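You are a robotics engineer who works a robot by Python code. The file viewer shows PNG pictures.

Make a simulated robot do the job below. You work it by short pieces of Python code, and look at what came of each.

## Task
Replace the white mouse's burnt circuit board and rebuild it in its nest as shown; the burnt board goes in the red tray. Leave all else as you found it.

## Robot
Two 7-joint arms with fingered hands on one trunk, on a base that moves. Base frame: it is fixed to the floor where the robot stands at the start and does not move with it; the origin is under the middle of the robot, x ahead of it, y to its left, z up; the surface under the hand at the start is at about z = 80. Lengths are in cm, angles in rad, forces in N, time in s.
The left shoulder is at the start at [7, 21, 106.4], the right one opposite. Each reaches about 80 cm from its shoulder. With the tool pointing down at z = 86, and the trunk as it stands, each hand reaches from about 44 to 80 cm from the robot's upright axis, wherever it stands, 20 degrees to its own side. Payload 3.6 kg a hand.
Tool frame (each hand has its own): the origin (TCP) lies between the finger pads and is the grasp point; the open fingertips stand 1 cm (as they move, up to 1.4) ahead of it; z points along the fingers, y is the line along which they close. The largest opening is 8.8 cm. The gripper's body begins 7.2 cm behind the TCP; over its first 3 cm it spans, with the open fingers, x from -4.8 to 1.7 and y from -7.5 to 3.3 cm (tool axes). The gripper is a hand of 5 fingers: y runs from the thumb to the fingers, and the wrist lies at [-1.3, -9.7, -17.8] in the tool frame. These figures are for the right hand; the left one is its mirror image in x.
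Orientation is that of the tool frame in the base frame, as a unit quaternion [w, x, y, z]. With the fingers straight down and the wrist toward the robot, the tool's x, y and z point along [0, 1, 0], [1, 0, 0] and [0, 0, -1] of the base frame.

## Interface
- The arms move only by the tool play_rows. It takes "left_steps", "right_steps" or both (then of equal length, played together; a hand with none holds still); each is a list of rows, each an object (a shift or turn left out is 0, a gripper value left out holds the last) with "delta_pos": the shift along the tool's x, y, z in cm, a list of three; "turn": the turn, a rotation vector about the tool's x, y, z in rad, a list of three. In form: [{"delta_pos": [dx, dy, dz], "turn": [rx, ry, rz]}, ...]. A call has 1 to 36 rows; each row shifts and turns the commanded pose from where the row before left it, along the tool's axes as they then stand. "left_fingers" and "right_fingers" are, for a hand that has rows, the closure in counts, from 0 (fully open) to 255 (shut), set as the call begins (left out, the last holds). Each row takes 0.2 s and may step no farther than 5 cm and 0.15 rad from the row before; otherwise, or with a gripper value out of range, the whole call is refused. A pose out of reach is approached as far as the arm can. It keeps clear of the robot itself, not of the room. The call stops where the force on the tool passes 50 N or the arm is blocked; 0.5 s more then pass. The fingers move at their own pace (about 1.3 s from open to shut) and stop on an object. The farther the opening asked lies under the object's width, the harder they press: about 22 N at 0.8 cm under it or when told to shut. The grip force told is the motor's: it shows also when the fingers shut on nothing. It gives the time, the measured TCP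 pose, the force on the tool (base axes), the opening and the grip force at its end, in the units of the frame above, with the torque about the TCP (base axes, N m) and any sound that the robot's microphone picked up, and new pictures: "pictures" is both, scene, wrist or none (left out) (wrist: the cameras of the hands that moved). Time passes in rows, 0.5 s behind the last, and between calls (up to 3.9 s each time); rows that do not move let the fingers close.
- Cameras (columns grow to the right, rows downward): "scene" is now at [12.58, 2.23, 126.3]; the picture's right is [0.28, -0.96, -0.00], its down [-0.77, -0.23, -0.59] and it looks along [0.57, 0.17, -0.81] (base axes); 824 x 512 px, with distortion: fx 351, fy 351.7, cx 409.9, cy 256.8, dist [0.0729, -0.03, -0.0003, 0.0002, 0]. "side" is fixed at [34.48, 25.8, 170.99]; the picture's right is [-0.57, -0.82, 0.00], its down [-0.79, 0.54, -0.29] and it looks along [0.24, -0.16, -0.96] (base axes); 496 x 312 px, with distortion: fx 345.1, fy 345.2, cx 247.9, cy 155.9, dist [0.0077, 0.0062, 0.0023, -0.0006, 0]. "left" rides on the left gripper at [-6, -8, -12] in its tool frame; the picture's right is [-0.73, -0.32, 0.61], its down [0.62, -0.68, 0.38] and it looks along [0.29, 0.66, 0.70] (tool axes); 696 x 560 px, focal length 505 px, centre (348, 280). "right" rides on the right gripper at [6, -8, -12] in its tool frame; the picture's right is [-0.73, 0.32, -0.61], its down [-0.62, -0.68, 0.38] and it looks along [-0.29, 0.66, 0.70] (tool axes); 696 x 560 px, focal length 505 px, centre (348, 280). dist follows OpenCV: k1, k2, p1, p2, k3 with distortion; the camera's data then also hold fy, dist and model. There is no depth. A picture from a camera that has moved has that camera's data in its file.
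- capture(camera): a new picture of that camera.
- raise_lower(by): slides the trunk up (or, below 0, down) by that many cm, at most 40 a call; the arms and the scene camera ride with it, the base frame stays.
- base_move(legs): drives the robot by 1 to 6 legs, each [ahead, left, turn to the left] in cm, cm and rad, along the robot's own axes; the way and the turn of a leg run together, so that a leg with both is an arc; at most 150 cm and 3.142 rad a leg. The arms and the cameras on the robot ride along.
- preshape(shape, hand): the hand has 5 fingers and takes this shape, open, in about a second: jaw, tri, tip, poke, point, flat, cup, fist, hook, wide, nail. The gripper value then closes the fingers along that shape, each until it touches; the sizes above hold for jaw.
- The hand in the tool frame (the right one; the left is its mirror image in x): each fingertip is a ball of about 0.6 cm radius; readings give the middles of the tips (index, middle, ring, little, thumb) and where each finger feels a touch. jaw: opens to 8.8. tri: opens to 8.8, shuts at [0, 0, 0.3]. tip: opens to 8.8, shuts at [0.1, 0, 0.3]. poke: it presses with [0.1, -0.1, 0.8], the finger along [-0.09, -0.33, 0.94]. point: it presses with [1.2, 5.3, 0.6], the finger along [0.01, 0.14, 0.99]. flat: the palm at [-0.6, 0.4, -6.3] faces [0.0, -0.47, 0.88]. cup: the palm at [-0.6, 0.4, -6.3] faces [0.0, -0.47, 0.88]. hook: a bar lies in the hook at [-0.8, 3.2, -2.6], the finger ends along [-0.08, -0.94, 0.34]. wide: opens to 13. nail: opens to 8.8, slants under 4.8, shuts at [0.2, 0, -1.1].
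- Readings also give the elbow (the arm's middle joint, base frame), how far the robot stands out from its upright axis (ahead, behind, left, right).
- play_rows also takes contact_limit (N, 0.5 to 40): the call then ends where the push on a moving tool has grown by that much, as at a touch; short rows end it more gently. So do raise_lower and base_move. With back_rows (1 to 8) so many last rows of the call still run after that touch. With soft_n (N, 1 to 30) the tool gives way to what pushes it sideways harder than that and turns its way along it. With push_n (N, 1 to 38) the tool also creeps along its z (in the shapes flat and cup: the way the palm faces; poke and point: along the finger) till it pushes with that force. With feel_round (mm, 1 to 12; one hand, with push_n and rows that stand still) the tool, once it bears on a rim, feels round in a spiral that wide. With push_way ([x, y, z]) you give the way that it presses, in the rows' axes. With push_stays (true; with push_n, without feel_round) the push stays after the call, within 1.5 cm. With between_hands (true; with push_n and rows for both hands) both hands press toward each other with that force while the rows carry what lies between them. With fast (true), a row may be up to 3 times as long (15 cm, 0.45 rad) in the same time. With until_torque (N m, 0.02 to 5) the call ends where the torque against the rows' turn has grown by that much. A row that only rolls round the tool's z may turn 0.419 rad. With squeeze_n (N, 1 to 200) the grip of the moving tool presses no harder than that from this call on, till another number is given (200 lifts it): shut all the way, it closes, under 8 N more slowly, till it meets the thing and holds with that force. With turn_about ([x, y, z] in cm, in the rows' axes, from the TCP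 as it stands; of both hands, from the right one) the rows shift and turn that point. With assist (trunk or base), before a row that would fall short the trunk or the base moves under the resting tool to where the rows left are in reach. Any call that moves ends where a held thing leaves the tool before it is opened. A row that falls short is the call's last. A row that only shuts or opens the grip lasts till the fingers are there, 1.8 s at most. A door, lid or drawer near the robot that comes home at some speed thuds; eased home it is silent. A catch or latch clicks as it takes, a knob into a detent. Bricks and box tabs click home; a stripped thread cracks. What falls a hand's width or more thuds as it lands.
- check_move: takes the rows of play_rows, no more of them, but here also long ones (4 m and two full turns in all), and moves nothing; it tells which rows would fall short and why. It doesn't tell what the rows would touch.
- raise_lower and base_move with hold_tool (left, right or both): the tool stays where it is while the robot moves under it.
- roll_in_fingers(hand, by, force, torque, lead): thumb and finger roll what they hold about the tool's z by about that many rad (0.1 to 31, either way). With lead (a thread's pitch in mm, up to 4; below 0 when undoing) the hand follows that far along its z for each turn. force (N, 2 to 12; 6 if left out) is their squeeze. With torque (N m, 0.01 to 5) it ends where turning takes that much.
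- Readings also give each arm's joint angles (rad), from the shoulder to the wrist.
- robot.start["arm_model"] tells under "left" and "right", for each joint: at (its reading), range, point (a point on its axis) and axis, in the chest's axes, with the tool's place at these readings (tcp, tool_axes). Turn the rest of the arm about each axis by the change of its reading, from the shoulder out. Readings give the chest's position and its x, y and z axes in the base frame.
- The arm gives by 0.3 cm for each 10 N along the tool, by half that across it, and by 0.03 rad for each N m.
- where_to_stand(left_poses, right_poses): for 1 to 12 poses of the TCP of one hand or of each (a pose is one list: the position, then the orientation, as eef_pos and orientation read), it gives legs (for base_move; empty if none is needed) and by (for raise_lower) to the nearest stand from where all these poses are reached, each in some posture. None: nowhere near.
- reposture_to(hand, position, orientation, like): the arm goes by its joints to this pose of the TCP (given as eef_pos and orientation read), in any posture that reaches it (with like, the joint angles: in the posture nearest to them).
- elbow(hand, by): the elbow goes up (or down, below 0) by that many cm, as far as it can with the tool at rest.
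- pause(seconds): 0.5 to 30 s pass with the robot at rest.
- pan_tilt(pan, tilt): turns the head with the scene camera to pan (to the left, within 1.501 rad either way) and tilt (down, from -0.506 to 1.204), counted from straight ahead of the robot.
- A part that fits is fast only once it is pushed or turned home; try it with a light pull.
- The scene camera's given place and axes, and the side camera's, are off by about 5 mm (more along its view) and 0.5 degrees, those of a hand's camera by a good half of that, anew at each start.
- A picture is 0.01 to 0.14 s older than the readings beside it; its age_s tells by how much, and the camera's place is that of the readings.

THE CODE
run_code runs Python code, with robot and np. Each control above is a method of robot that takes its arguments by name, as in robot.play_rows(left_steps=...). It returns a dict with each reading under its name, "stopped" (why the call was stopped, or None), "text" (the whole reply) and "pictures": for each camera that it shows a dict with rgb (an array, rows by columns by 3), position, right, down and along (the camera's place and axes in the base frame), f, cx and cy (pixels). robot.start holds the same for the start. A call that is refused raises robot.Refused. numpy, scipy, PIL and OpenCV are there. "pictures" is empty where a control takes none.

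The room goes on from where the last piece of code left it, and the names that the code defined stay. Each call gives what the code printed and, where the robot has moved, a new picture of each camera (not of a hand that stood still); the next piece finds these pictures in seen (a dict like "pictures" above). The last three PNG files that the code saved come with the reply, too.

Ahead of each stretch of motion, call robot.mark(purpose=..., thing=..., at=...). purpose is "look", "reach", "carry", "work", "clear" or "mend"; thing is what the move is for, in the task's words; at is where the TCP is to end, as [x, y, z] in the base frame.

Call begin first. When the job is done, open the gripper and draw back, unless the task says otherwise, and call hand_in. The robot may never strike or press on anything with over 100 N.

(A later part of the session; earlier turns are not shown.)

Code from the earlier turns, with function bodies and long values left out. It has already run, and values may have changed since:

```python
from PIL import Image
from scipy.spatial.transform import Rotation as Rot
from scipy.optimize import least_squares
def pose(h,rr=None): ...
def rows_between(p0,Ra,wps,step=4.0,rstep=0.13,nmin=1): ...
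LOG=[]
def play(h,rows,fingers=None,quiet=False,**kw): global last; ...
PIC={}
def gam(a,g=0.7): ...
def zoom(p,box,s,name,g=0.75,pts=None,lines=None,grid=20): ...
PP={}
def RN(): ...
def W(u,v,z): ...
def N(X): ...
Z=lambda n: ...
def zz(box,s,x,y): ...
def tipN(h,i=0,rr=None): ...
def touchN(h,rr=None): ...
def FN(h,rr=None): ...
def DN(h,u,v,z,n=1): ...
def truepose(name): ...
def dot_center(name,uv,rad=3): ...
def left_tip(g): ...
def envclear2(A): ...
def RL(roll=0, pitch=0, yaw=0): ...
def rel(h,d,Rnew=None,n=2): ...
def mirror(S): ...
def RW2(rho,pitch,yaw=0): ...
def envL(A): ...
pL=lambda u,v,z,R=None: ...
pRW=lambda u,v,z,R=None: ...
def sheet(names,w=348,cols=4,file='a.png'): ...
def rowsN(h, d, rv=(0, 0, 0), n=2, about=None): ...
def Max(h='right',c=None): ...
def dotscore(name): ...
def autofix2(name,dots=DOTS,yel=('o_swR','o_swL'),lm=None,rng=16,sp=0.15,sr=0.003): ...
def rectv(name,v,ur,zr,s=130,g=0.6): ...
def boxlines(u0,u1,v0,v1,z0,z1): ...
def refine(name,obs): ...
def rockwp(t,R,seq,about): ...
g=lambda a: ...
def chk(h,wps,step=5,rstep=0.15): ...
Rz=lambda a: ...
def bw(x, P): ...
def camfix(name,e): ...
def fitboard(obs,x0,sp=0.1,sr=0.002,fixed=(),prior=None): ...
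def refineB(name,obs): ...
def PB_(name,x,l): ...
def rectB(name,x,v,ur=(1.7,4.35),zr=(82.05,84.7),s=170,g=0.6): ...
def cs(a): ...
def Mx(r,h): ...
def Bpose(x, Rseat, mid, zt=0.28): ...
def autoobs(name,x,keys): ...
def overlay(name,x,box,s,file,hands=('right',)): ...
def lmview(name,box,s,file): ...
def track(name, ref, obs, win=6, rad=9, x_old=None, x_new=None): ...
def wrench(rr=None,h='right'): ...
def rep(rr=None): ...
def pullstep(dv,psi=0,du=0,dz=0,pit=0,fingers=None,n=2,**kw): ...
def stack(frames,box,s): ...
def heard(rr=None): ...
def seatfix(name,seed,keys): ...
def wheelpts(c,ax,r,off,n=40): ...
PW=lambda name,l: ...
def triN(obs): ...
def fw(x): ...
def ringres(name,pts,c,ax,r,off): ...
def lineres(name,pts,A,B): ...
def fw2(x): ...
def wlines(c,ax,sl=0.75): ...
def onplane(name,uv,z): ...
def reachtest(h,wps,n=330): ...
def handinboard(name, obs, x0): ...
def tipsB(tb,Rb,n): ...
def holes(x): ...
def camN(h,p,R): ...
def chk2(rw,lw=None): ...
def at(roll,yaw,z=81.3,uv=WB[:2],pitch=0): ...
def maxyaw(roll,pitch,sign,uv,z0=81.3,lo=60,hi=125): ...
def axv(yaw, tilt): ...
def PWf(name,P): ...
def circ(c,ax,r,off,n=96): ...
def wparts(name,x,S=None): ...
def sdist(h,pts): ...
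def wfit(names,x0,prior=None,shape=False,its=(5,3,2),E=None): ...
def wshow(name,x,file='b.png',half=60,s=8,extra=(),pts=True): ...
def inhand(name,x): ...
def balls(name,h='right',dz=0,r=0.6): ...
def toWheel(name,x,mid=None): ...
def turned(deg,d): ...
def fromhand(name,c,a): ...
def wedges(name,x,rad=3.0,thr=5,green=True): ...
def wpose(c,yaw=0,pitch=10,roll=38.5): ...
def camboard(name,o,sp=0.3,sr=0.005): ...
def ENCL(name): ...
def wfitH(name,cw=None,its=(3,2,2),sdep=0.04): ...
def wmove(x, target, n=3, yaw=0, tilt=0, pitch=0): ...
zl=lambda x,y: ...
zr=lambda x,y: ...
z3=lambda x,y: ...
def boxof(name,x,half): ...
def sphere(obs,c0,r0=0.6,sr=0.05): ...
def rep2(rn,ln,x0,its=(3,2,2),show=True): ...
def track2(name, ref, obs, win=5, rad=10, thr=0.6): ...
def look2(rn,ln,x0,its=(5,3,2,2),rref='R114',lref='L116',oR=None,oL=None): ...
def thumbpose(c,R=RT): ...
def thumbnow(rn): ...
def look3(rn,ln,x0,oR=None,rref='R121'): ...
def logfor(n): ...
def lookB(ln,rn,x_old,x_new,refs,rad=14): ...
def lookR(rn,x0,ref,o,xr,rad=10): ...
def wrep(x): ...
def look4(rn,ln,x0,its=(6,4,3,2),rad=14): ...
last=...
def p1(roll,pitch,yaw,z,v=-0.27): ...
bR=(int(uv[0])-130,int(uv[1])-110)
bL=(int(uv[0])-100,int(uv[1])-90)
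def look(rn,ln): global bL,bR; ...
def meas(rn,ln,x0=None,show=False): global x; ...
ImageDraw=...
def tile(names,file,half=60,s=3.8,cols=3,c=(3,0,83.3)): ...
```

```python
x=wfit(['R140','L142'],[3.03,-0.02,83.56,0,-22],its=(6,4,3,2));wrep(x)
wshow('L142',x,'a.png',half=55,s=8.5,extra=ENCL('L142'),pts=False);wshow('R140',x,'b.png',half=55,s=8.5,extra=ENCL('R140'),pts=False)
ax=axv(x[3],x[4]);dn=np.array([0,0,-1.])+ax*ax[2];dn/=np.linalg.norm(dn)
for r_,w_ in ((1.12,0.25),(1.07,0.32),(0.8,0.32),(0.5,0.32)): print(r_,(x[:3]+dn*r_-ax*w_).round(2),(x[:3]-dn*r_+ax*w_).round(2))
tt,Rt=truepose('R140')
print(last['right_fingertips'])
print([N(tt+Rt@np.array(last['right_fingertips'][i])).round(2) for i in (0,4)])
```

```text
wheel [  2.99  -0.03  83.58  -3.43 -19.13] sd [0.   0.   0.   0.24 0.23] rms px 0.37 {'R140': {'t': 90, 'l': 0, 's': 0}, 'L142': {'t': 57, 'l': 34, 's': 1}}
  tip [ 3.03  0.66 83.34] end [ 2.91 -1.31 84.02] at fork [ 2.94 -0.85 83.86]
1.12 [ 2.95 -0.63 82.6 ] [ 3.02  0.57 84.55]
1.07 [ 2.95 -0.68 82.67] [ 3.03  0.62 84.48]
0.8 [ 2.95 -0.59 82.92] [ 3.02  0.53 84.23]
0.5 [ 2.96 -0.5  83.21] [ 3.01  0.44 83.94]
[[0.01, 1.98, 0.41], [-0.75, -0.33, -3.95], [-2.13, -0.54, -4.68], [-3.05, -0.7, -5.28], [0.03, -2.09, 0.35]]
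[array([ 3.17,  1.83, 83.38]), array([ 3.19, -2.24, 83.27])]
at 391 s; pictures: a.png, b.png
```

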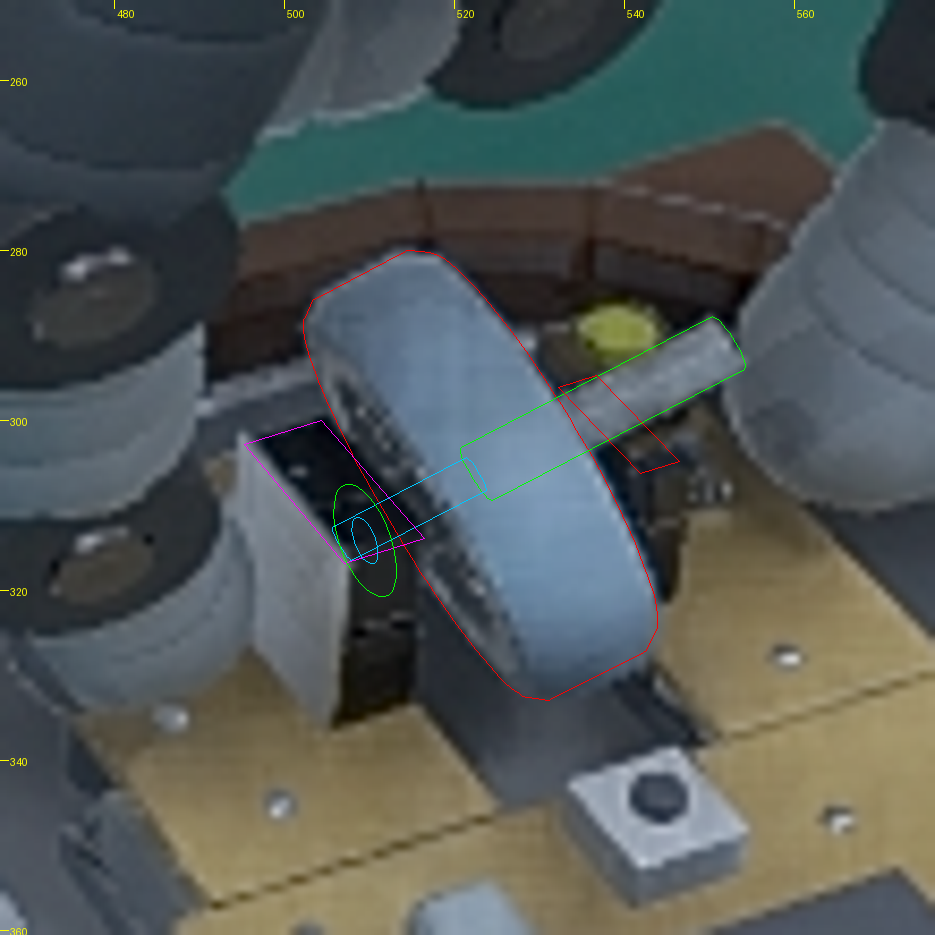

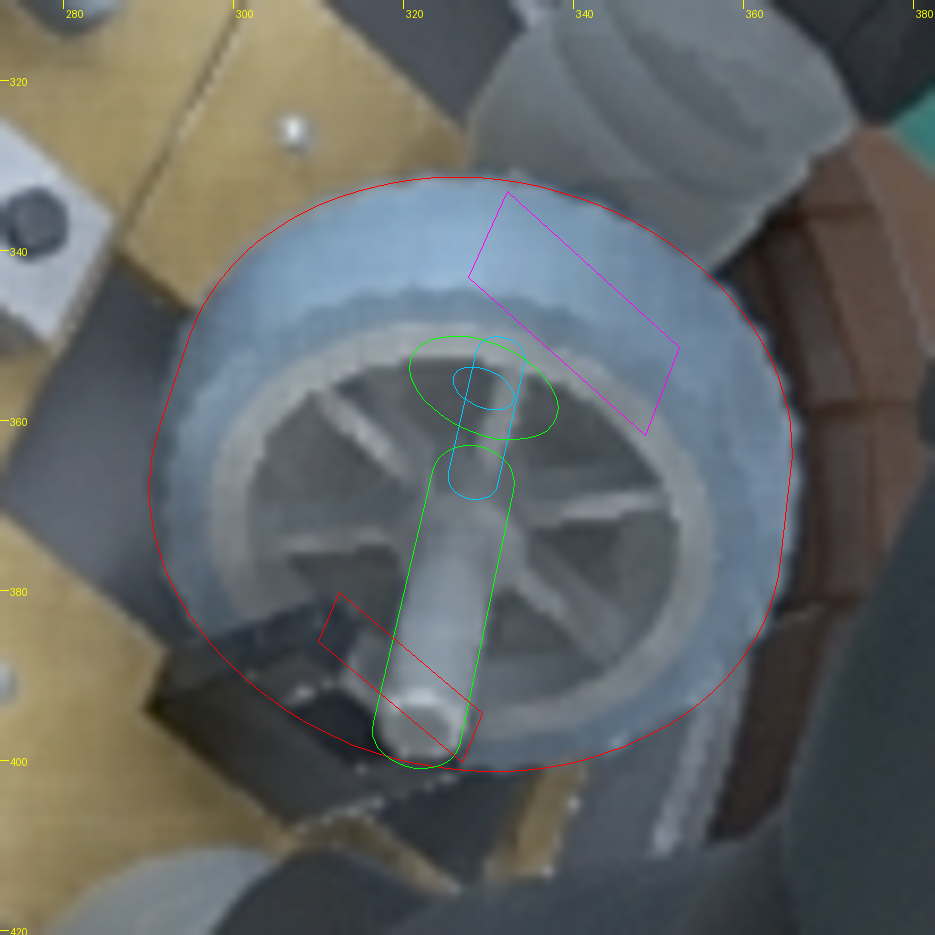

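```python
def onp(name,uv,z):
    f=lambda x:PWf(name,[(x[0],x[1],z)])[0]-np.array(uv);return np.r_[least_squares(f,[3,0.]).x,z].round(2)
b=(189,264)
for p_ in [(362,498),(400,530),(450,570),(432,362),(465,388),(628,715),(672,630),(447,605),(515,657)]: print(p_,onp('R138',zz(b,4.6,*p_),82.56))
b=(422,223)
for p_ in [(585,527),(552,490),(470,568),(430,525),(555,453)]: print(p_,onp('L140',zz(b,4.6,*p_),82.56))
# section drawing overlay
uv=PWf('R140',[(3,-0.7,82.8)])[0];bb=(int(uv[0])-45,int(uv[1])-45)
L=[PWf('R140',[(1.8,v,82.56),(4.4,v,82.56)]) for v in (-0.6,-0.75)]
zoom(PIC['R140'],(*bb,bb[0]+90,bb[1]+90),10,'a.png',g=0.5,lines=L)
uv=PWf('L142',[(3,-0.7,82.8)])[0];bb=(int(uv[0])-35,int(uv[1])-35)
L=[PWf('L142',[(1.8,v,82.56),(4.4,v,82.56)]) for v in (-0.6,-0.75)]
zoom(PIC['L142'],(*bb,bb[0]+70,bb[1]+70),13,'b.png',g=0.5,lines=L)
```

```text
(362, 498) [ 1.81 -0.74 82.56]
(400, 530) [ 2.16 -0.75 82.56]
(450, 570) [ 2.62 -0.75 82.56]
(432, 362) [ 1.82  0.45 82.56]
(465, 388) [ 2.13  0.46 82.56]
(628, 715) [ 4.33 -0.76 82.56]
(672, 630) [ 4.42  0.01 82.56]
(447, 605) [ 2.71 -0.97 82.56]
(515, 657) [ 3.33 -0.96 82.56]
(585, 527) [ 1.79 -0.74 82.56]
(552, 490) [ 2.3  -0.74 82.56]
(470, 568) [ 1.77  0.44 82.56]
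(430, 525) [ 2.36  0.47 82.56]
(555, 453) [ 2.7  -1.03 82.56]
at 391 s; pictures: a.png, b.png
```

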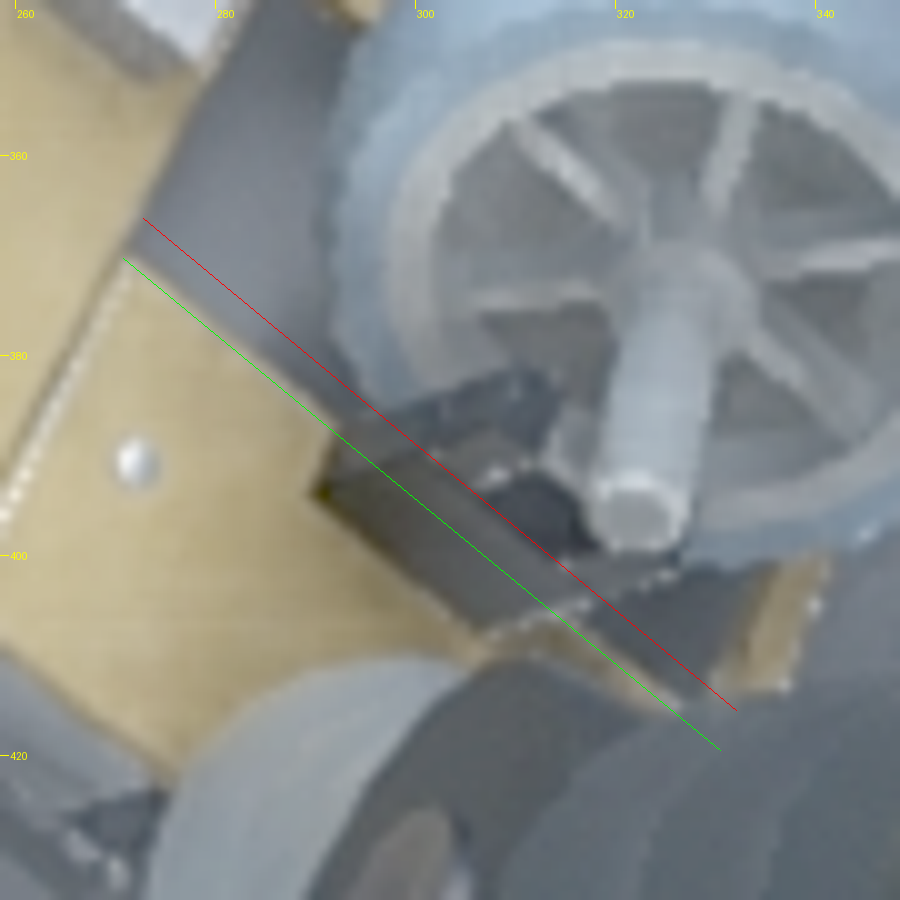

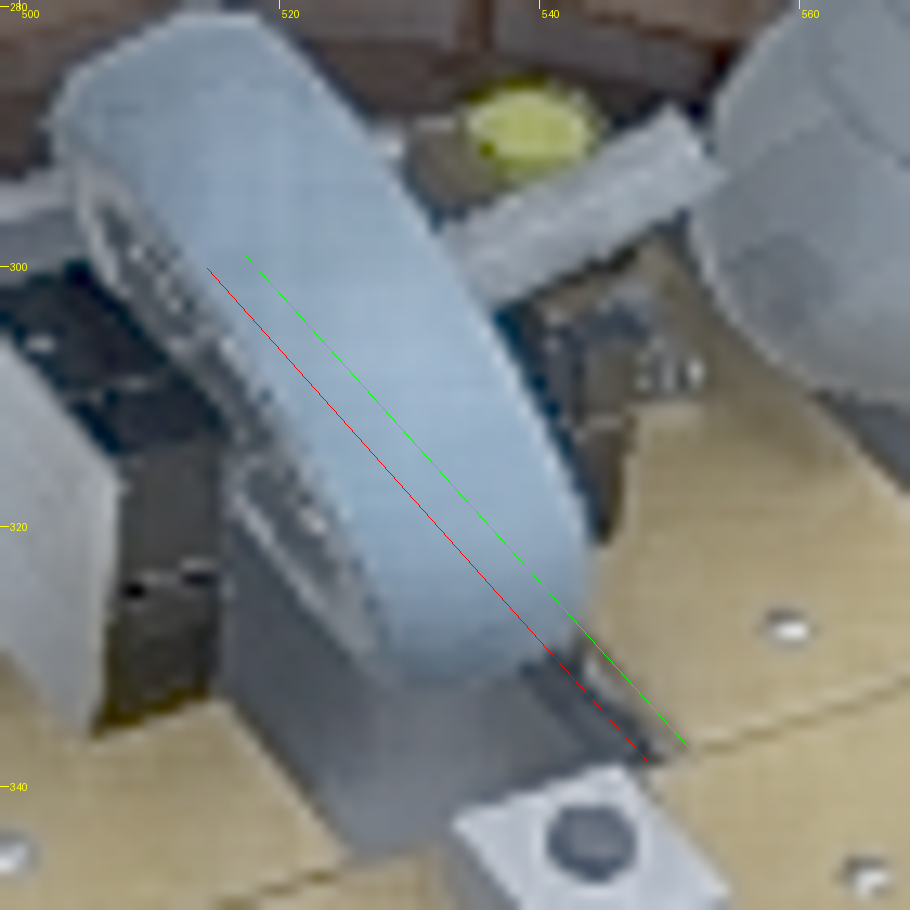

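```python
robot.mark(purpose='mend',thing='wheel',at=[float(a) for a in pose('right')[0]+[0,0.4,0.8]])
def pathN(h,steps,about=None):
    # steps: list of (cumulative shift in nest axes, cumulative turn deg, n); turn about the nest point `about`
    t,R=pose(h);c=t if about is None else W(*about);wps=[]
    for d,rv,n in steps:
        Q=Rot.from_rotvec(RN()@np.radians(np.array(rv,float))).as_matrix()
        wps.append((c+Q@(t-c)+RN()@np.array(d,float),Q@R,n))
    return rows_between(t,R,wps)
Tn=tipN('right',4)
rows=pathN('right',[((-0.08,0,1.1),(-3,0,0),3),((-0.18,0.2,1.38),(-3,0,0),1),((-0.21,0.45,1.33),(-3,0,0),1),((-0.19,0.43,0.88),(-3,0,0),3)],about=Tn)
print(robot.check_move(right_steps=rows)['text'][:200])
play('right',rows+Z(1),contact_limit=4,quiet=True); rep()
look('R141','L143');meas('R141','L143',[3.035,-0.06,83.35,0,-3])
```

```text
every row is in reach
right fingertips at the last pose, as now bent (base frame): [[47.9, 9.4, 84.0], [47.8, 7.0, 88.4], [49.1, 6.6, 89.2], [50.0, 6.2, 89.9], [47.1, 5.4, 84.1]]
F [-0.4 -0.2  0.1] Mmid [-0.9 -0.3 -4. ] gap 2.56 grip 0.1 I [ 3.02  2.25 83.83] T [ 3.   -1.82 83.89] | touch [] | L [-0.8 -0.2 -0.6] [] None
(182, 274) (422, 222)
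R141 [0.29 0.1  0.  ] [-0.55  0.52 -0.18] {'l0': [-0.4, 0.0], 'l1': [-0.2, -0.3], 'l2': [0.5, 0.0], 'l3': [0.1, -0.3], 'dpi': [-0.0, -0.0], 's1': [-0.1, 0.1], 's2': [0.3, -0.0], 's4': [-0.5, 0.2], 'stL': [0.0, 0.3], 'stR': [0.4, -0.1]}
L143 [-0.06  0.15  0.08] [-0.07 -0.42  0.3 ] {'swR': [0.5, 0.2], 'l0': [0.3, -0.0], 'l1': [-0.3, -0.4], 'l2': [0.5, 0.1], 'l3': [0.7, -0.0], 'dpi': [-0.2, -0.1], 's1': [-0.1, -0.1], 's2': [-0.3, -0.3], 's4': [0.3, 0.0], 's3': [0.1, -0.1], 'stL': [-0.2, 0.1], 'stR': [-0.7, 0.3], 'RR': [0.1, -0.1], 'RL': [-0.3, 0.6]}
wheel [  3.05  -0.22  83.2    0.14 -12.04] sd [0.   0.01 0.   0.4  0.43] rms px 0.38 {'R141': {'t': 63, 'l': 0, 's': 0}, 'L143': {'t': 47, 'l': 21, 's': 1}}
 tip-hole [ 0.01 -0.03 -0.26] at fork [ 3.05 -0.85 83.33] inhand (array([ 0.09, -0.52,  1.13]), array([0.01, 0.98, 0.21]))
  tip [ 3.05  0.5  83.04] end [ 3.05 -1.54 83.48] at fork [ 3.05 -0.85 83.33]
TCP [ 3.07  0.3  84.33]
at 393 s; pictures: scene, right, side, a.png, b.png
```

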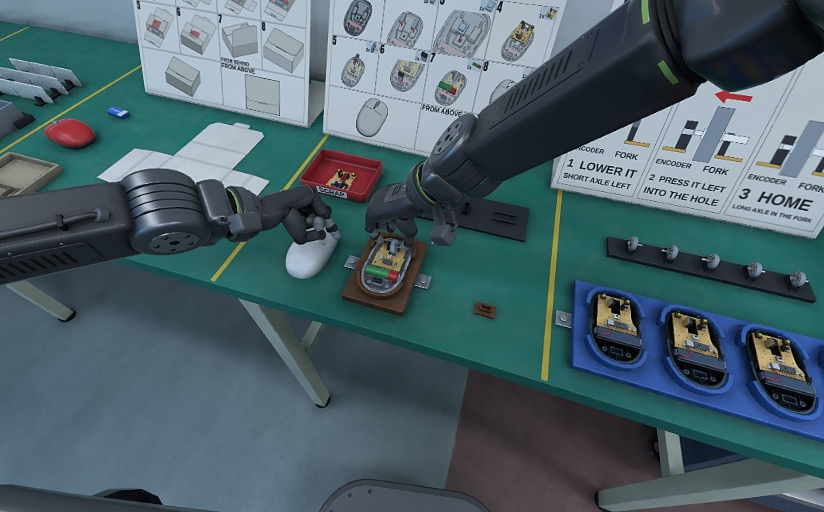

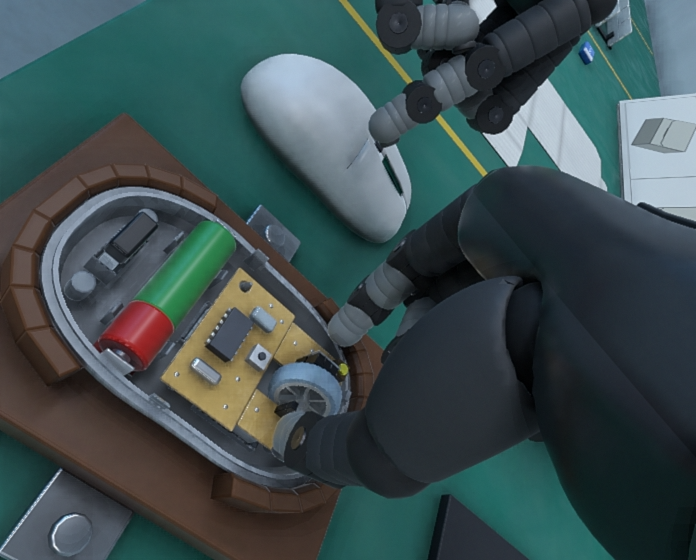

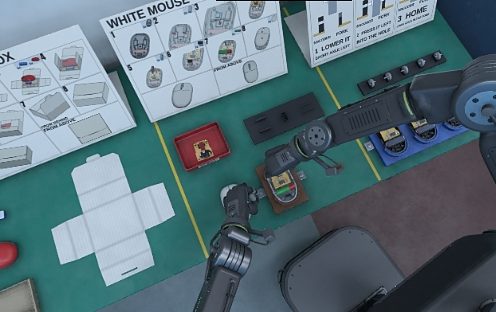

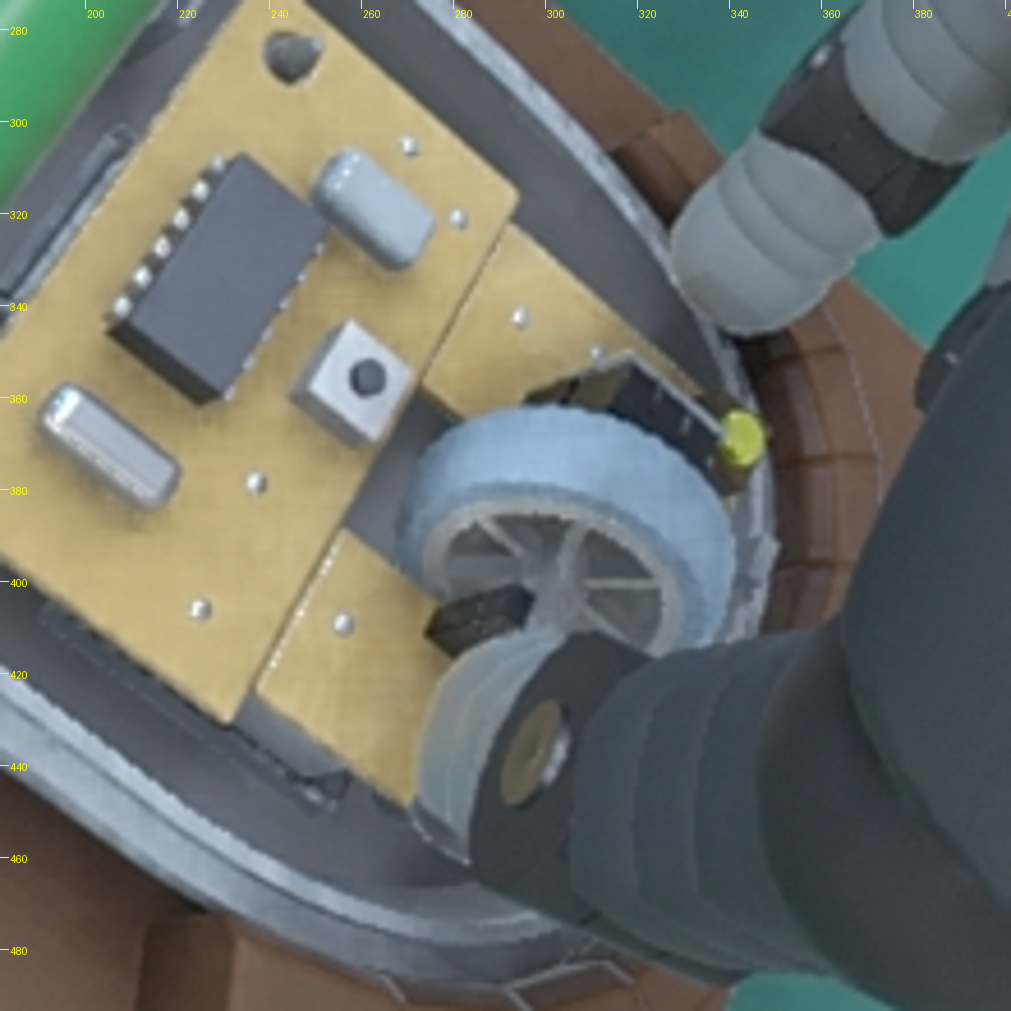

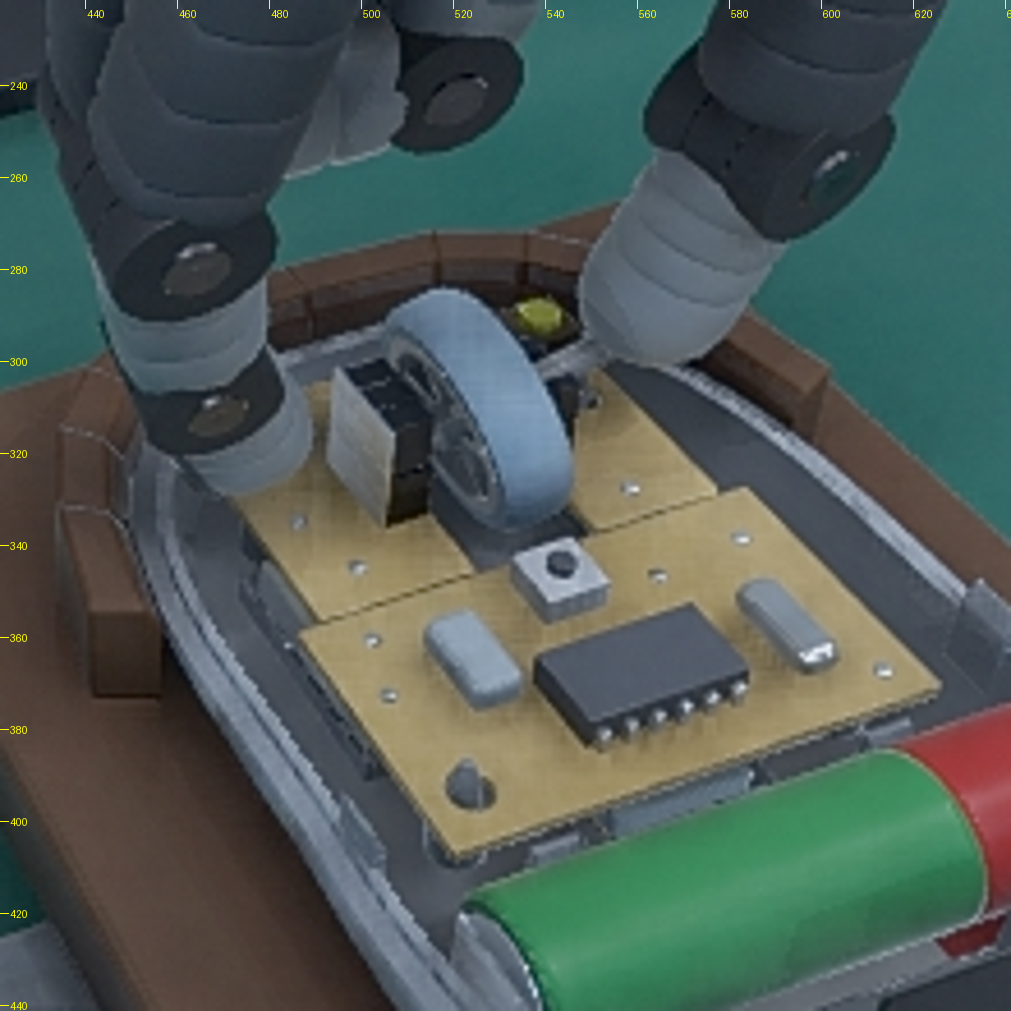

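```python
for k in ['R134','R135','R136']: print(k,thumbnow(k).round(2))
print(LOG[196]['right_fingertips'][4],LOG[197]['right_fingertips'][4],touchN('right',LOG[197]))
for rn,ln,x0 in (('R135','L137',[3.05,-0.2,83.2,0,-12]),('R136','L138',[3.04,-0.1,83.3,0,0])):
    xx=wfit([rn,ln],x0,its=(3,2,2));wrep(xx)
tt,Rt=truepose('R141');print(last['right_fingertips'],[N(tt+Rt@np.array(last['right_fingertips'][i])).round(2) for i in (0,4)])
cT=sphere({'L143':[zz(bL,4.6,*p) for p in [(581,285),(587,320),(612,350),(650,365),(690,360)]],'R141':[zz(bR,4.6,*p) for p in [(415,790),(421,730),(445,675),(500,638)]]},[3.1,-1.9,84])
cI=sphere({'R141':[zz(bR,4.6,*p) for p in [(671,250),(680,290),(710,322),(750,334),(790,325)]],'L143':[zz(bL,4.6,*p) for p in [(200,478),(240,495),(280,483),(305,455),(312,425)]]},[3.1,2.2,83.9])
```

```text
R134 [ 2.69 -2.71 83.49]
R135 [ 2.9  -1.94 84.02]
R136 [ 2.97 -1.85 83.77]
[0.01, -2.56, 0.28] [0.01, -2.56, 0.28] [(4, [3.07, -1.24, 83.53], [0.05, 0.34, -0.34])]
wheel [  3.03  -0.22  83.19   0.1  -11.27] sd [0.   0.   0.   0.22 0.17] rms px 0.43 {'R135': {'t': 80, 'l': 2, 's': 0}, 'L137': {'t': 65, 'l': 32, 's': 10}}
  tip [ 3.03  0.5  83.05] end [ 3.04 -1.55 83.46] at fork [ 3.03 -0.85 83.32]
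wheel [ 3.02 -0.09 83.32  2.09  1.43] sd [0.   0.   0.   0.18 0.16] rms px 0.33 {'R136': {'t': 87, 'l': 2, 's': 0}, 'L138': {'t': 76, 'l': 20, 's': 2}}
  tip [ 2.99  0.64 83.34] end [ 3.07 -1.45 83.29] at fork [ 3.05 -0.85 83.3 ]
[[0.01, 1.98, 0.41], [-0.75, -0.33, -3.95], [-2.13, -0.54, -4.68], [-3.09, -0.71, -5.18], [0.03, -2.09, 0.35]] [array([ 3.07,  2.28, 83.92]), array([ 3.08, -1.79, 83.97])]
[ 2.92 -1.93 84.09  0.67] [ 0.    0.    0.    0.   -0.01  0.02 -0.02  0.    0.01  0.03]
[ 2.99  2.19 83.97  0.59] [-0.    0.    0.    0.   -0.   -0.01  0.01 -0.   -0.    0.   -0.  ]
at 393 s; pictures: none, as the robot has not moved
```

```python
robot.mark(purpose='work',thing='wheel',at=[float(a) for a in pose('right')[0]+[0,0.05,-0.27]])
play('right',DN('right',0.03,0.05,-0.27,4)+Z(1),contact_limit=3,quiet=True); rep()
look('R142','L144');meas('R142','L144',[3.035,-0.08,83.32,0,0])
```

```text
F [-0.4  0.3 -0.1] Mmid [-1.7 -2.5 -2. ] gap 2.56 grip 0.0 I [ 2.76  2.32 83.72] T [ 2.74 -1.75 83.78] | touch [] | L [-0.1 -0.5 -0.3] [] None
(184, 277) (422, 222)
R142 [ 0.28 -0.01 -0.08] [ 0.13  0.92 -0.35] {'l0': [-0.6, 1.2], 'l1': [0.1, -0.3], 'l2': [0.4, 0.0], 'l3': [-0.3, -0.4], 'dpi': [0.2, 0.0], 's1': [-0.3, -0.1], 's2': [0.2, -0.1], 's4': [-0.5, 0.4], 'stL': [-0.0, 0.2], 'stR': [0.7, -0.0]}
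L144 [0.03 0.2  0.06] [-0.29 -0.3   0.09] {'l0': [0.5, -0.4], 'l1': [-0.1, -0.0], 'l2': [0.2, -0.1], 'l3': [0.4, 0.0], 'dpi': [-0.0, -0.2], 's1': [0.1, 0.0], 's2': [-0.1, -0.2], 's4': [0.2, 0.1], 's3': [-0.2, -0.4], 'stL': [-0.2, 0.3], 'stR': [-0.5, 0.4], 'RR': [0.1, 0.0], 'RL': [-0.4, 0.6]}
wheel [ 3.04 -0.19 83.38 -3.15  2.65] sd [0.01 0.   0.01 0.41 0.32] rms px 0.39 {'R142': {'t': 60, 'l': 3, 's': 0}, 'L144': {'t': 51, 'l': 7, 's': 0}}
 tip-hole [0.05 0.02 0.11] at fork [ 3.   -0.85 83.35] inhand (array([-0.05, -0.43,  0.79]), array([-0.06,  1.  , -0.05]))
  tip [ 3.08  0.54 83.41] end [ 2.97 -1.54 83.31] at fork [ 3.   -0.85 83.35]
TCP [ 2.95  0.24 84.16]
at 394 s; pictures: scene, side, a.png, b.png
```

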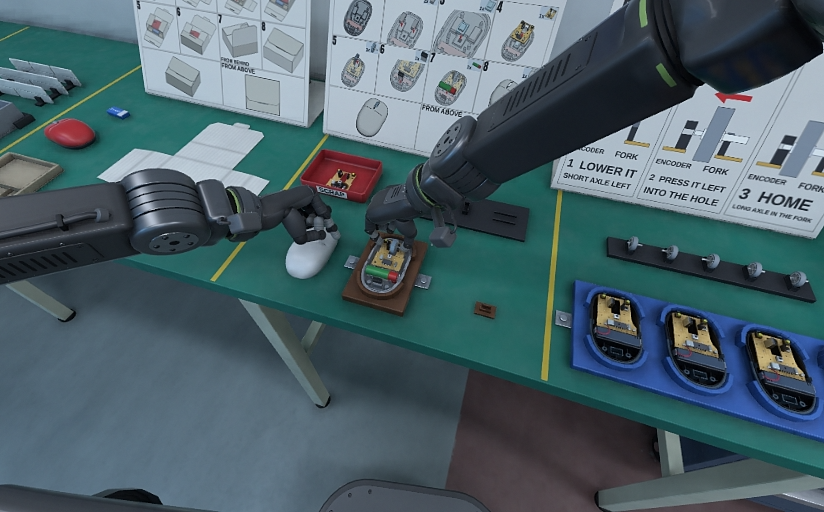

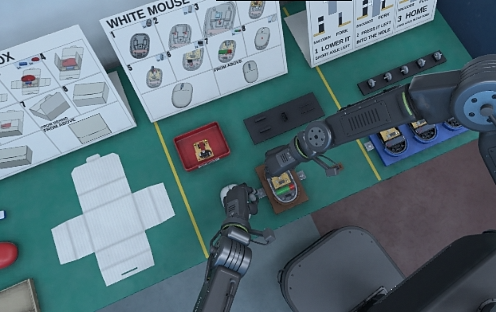

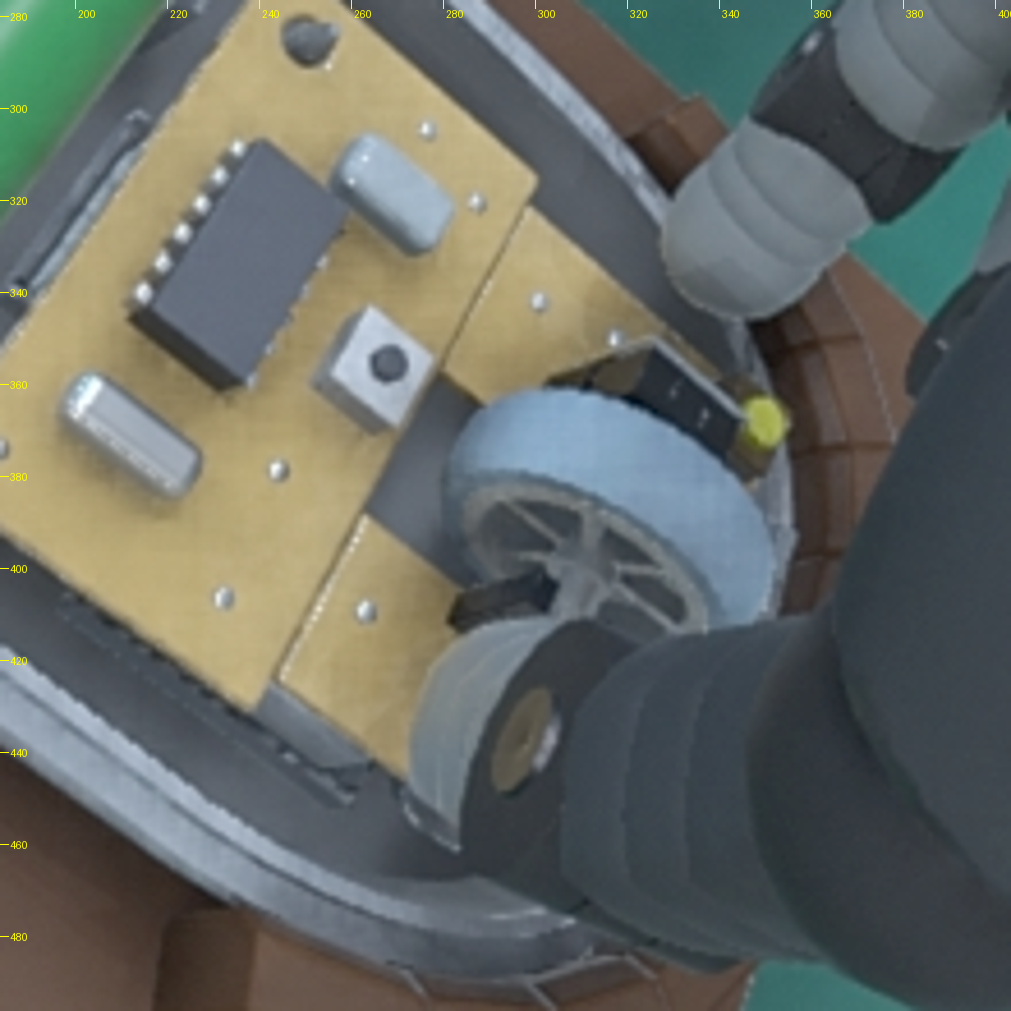

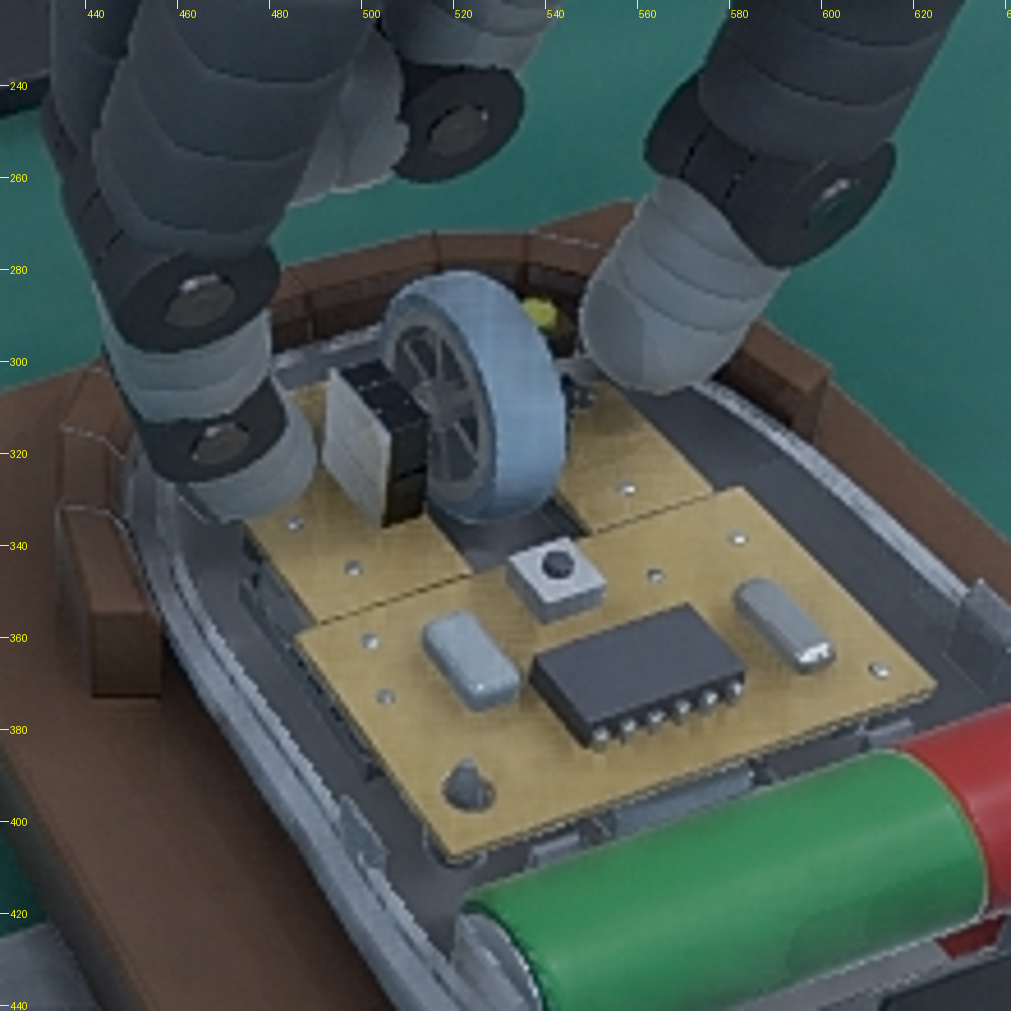

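```python
play('right',DN('right',0.07,0.13,0.03,3)+Z(1),contact_limit=2.5,quiet=True); rep()
look('R143','L145');meas('R143','L145',[3.035,-0.1,83.34,0,1])
```

```text
F [1.1 0.5 0.8] Mmid [-2.9 -1.1  3.9] gap 2.56 grip 0.0 I [ 2.96  2.45 83.7 ] T [ 2.94 -1.62 83.76] | touch [] | L [ 1.  -0.2  0.4] [] None
(176, 279) (422, 222)
R143 [ 0.04  0.02 -0.13] [ 0.1   0.56 -0.4 ] {'l0': [-0.5, 0.0], 'l1': [-0.0, -0.2], 'l2': [0.3, 0.2], 'l3': [-0.1, -0.4], 'dpi': [0.1, 0.0], 's1': [-0.1, -0.0], 's2': [0.1, -0.4], 's4': [-0.5, 0.3], 'stL': [0.1, 0.4], 'stR': [0.5, 0.0]}
L145 [0.02 0.01 0.05] [ 0.16 -0.38 -0.06] {'swR': [-0.4, 0.6], 'l0': [0.8, 0.0], 'l1': [-0.2, -0.4], 'l2': [0.3, -0.0], 'l3': [0.5, -0.2], 'dpi': [-0.1, 0.1], 's1': [0.3, -0.2], 's2': [0.1, -0.3], 's4': [0.6, 0.1], 's3': [-0.2, -0.3], 'stL': [-0.4, 0.0], 'stR': [-0.3, 0.1], 'RR': [0.1, 0.1], 'RL': [-0.6, 0.8]}
wheel [ 3.04 -0.07 83.34  1.27  0.94] sd [0.   0.   0.   0.37 0.27] rms px 0.36 {'R143': {'t': 65, 'l': 2, 's': 0}, 'L145': {'t': 50, 'l': 10, 's': 0}}
 tip-hole [-0.02  0.14  0.05] at fork [ 3.05 -0.85 83.33] inhand (array([ 0.05, -0.39,  0.86]), array([ 0.02,  1.  , -0.02]))
  tip [ 3.02  0.66 83.35] end [ 3.07 -1.42 83.32] at fork [ 3.05 -0.85 83.33]
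TCP [ 3.03  0.33 84.2 ]
at 395 s; pictures: scene, side, a.png, b.png
```

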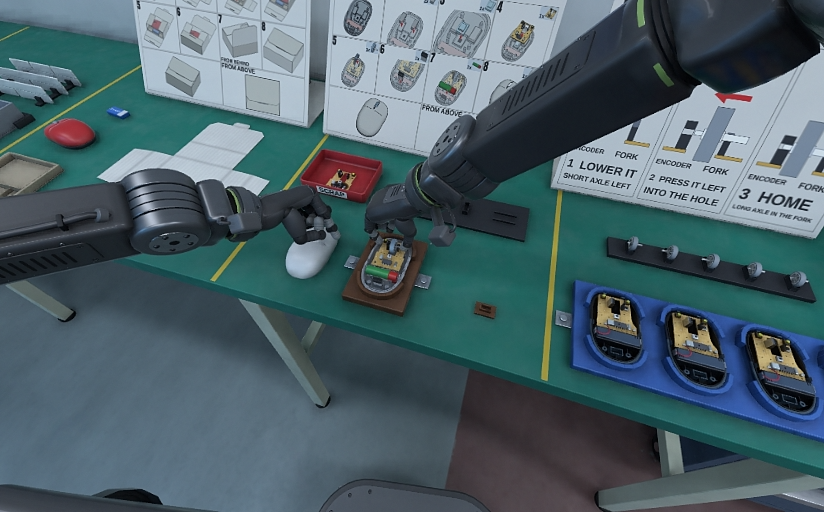

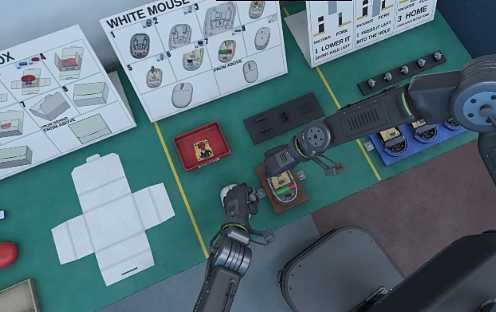

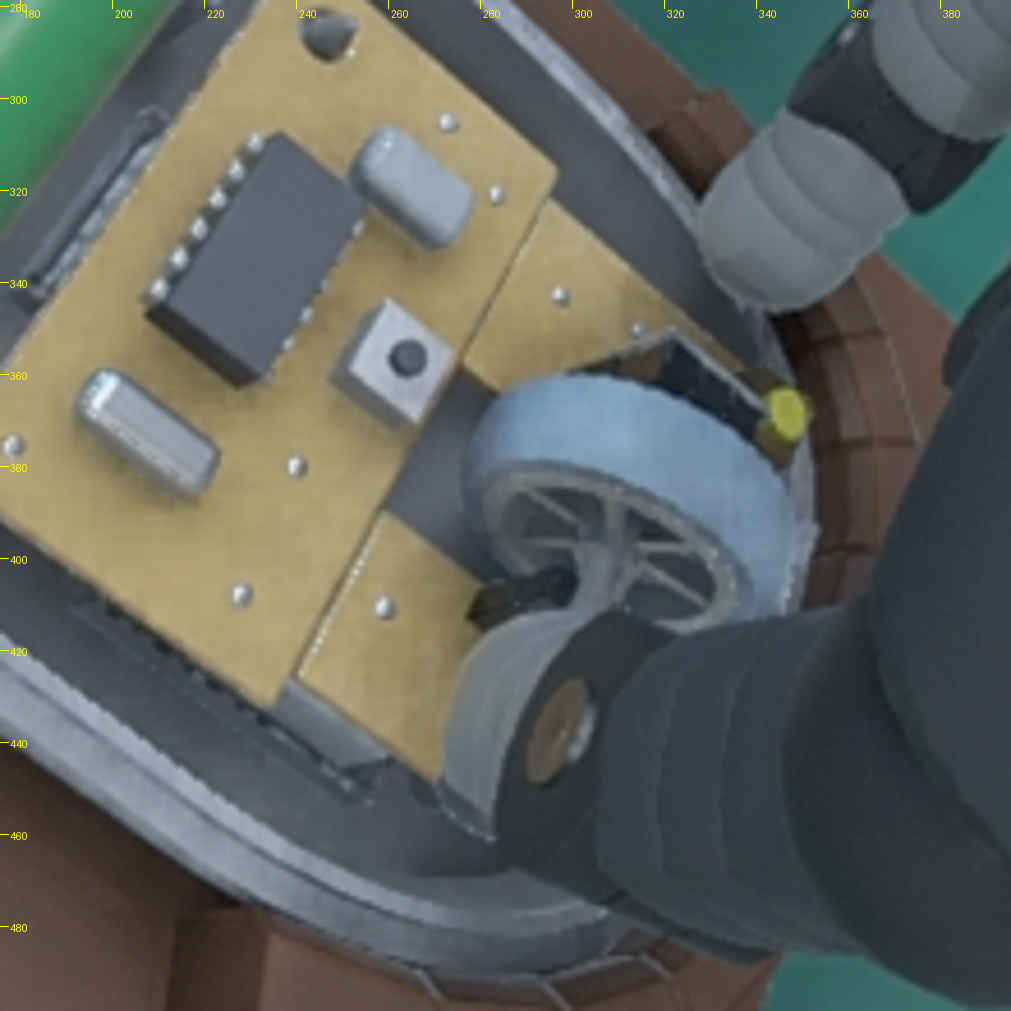

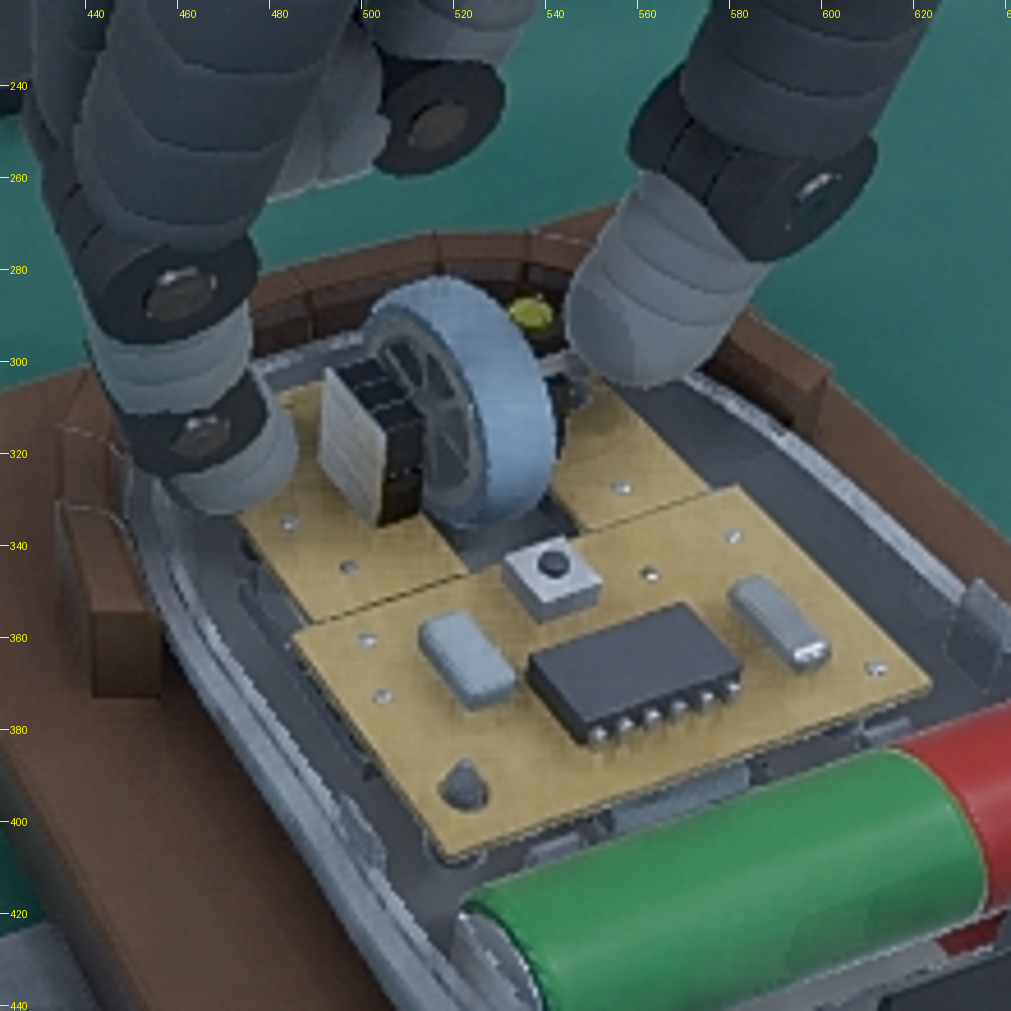

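```python
robot.mark(purpose='reach',thing='wheel',at=[float(a) for a in W(3.16,-0.2,83.85)])
rows=pathN('right',[((0.02,-0.12,0.12),(0,0,0),1),((0.08,-0.45,0.0),(0,0,0),2),((0.13,-0.53,-0.35),(0,0,0),2)])
play('right',rows+Z(2),contact_limit=3,quiet=True); rep()
look('R144','L146');meas('R144','L146',[3.035,-0.08,83.33,1,0])
print(touchN('right',LOG[184]),touchN('right',LOG[185]),touchN('right',LOG[186]),touchN('right',LOG[187]))
```

```text
F [ 0.1 -0.  -0.2] Mmid [ 2.5  1.5 -3. ] gap 2.56 grip 0.0 I [ 3.16  1.87 83.3 ] T [ 3.15 -2.2  83.36] | touch [] | L [0.1 0.  0.1] [] None
(191, 259) (422, 222)
R144 [ 0.13 -0.05 -0.18] [ 0.35  0.33 -0.06] {'l1': [0.1, -0.0], 'l2': [0.0, 0.1], 'l3': [-0.1, -0.3], 'dpi': [0.2, -0.1], 's1': [-0.4, -0.3], 's2': [0.2, -0.4], 's4': [-0.3, 0.3], 'stL': [-0.1, 0.5], 'stR': [0.3, 0.2]}
L146 [0.07 0.1  0.01] [-0.1  -0.26 -0.09] {'swR': [-0.3, 0.8], 'l0': [0.7, -0.4], 'l1': [-0.1, -0.1], 'l2': [0.4, -0.1], 'l3': [0.8, -0.0], 'dpi': [0.0, -0.0], 's1': [-0.1, -0.2], 's2': [-0.1, -0.1], 's4': [0.2, -0.2], 's3': [-0.1, -0.2], 'stL': [-0.5, 0.3], 'stR': [0.1, 0.3], 'RR': [-0.0, 0.2], 'RL': [-0.5, 0.8]}
wheel [ 3.03 -0.07 83.35  1.18  0.03] sd [0.   0.   0.   0.2  0.24] rms px 0.37 {'R144': {'t': 73, 'l': 32, 's': 0}, 'L146': {'t': 52, 'l': 17, 's': 0}}
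 tip-hole [-0.02  0.13  0.05] at fork [ 3.05 -0.85 83.35] inhand (array([0.21, 0.17, 0.5 ]), array([ 0.02,  1.  , -0.01]))
  tip [ 3.02  0.66 83.35] end [ 3.06 -1.43 83.35] at fork [ 3.05 -0.85 83.35]
TCP [ 3.21 -0.24 83.86]
[(4, [2.76, -1.83, 82.55], [-0.23, 0.25, -0.79])] [(4, [2.85, -1.2, 83.51], [-0.2, 0.61, -0.11])] [(4, [3.07, -1.08, 83.56], [-0.2, 0.5, -0.23])] [(4, [2.95, -1.1, 83.63], [-0.21, 0.61, -0.03])]
at 397 s; pictures: scene, right, side, a.png, b.png
```

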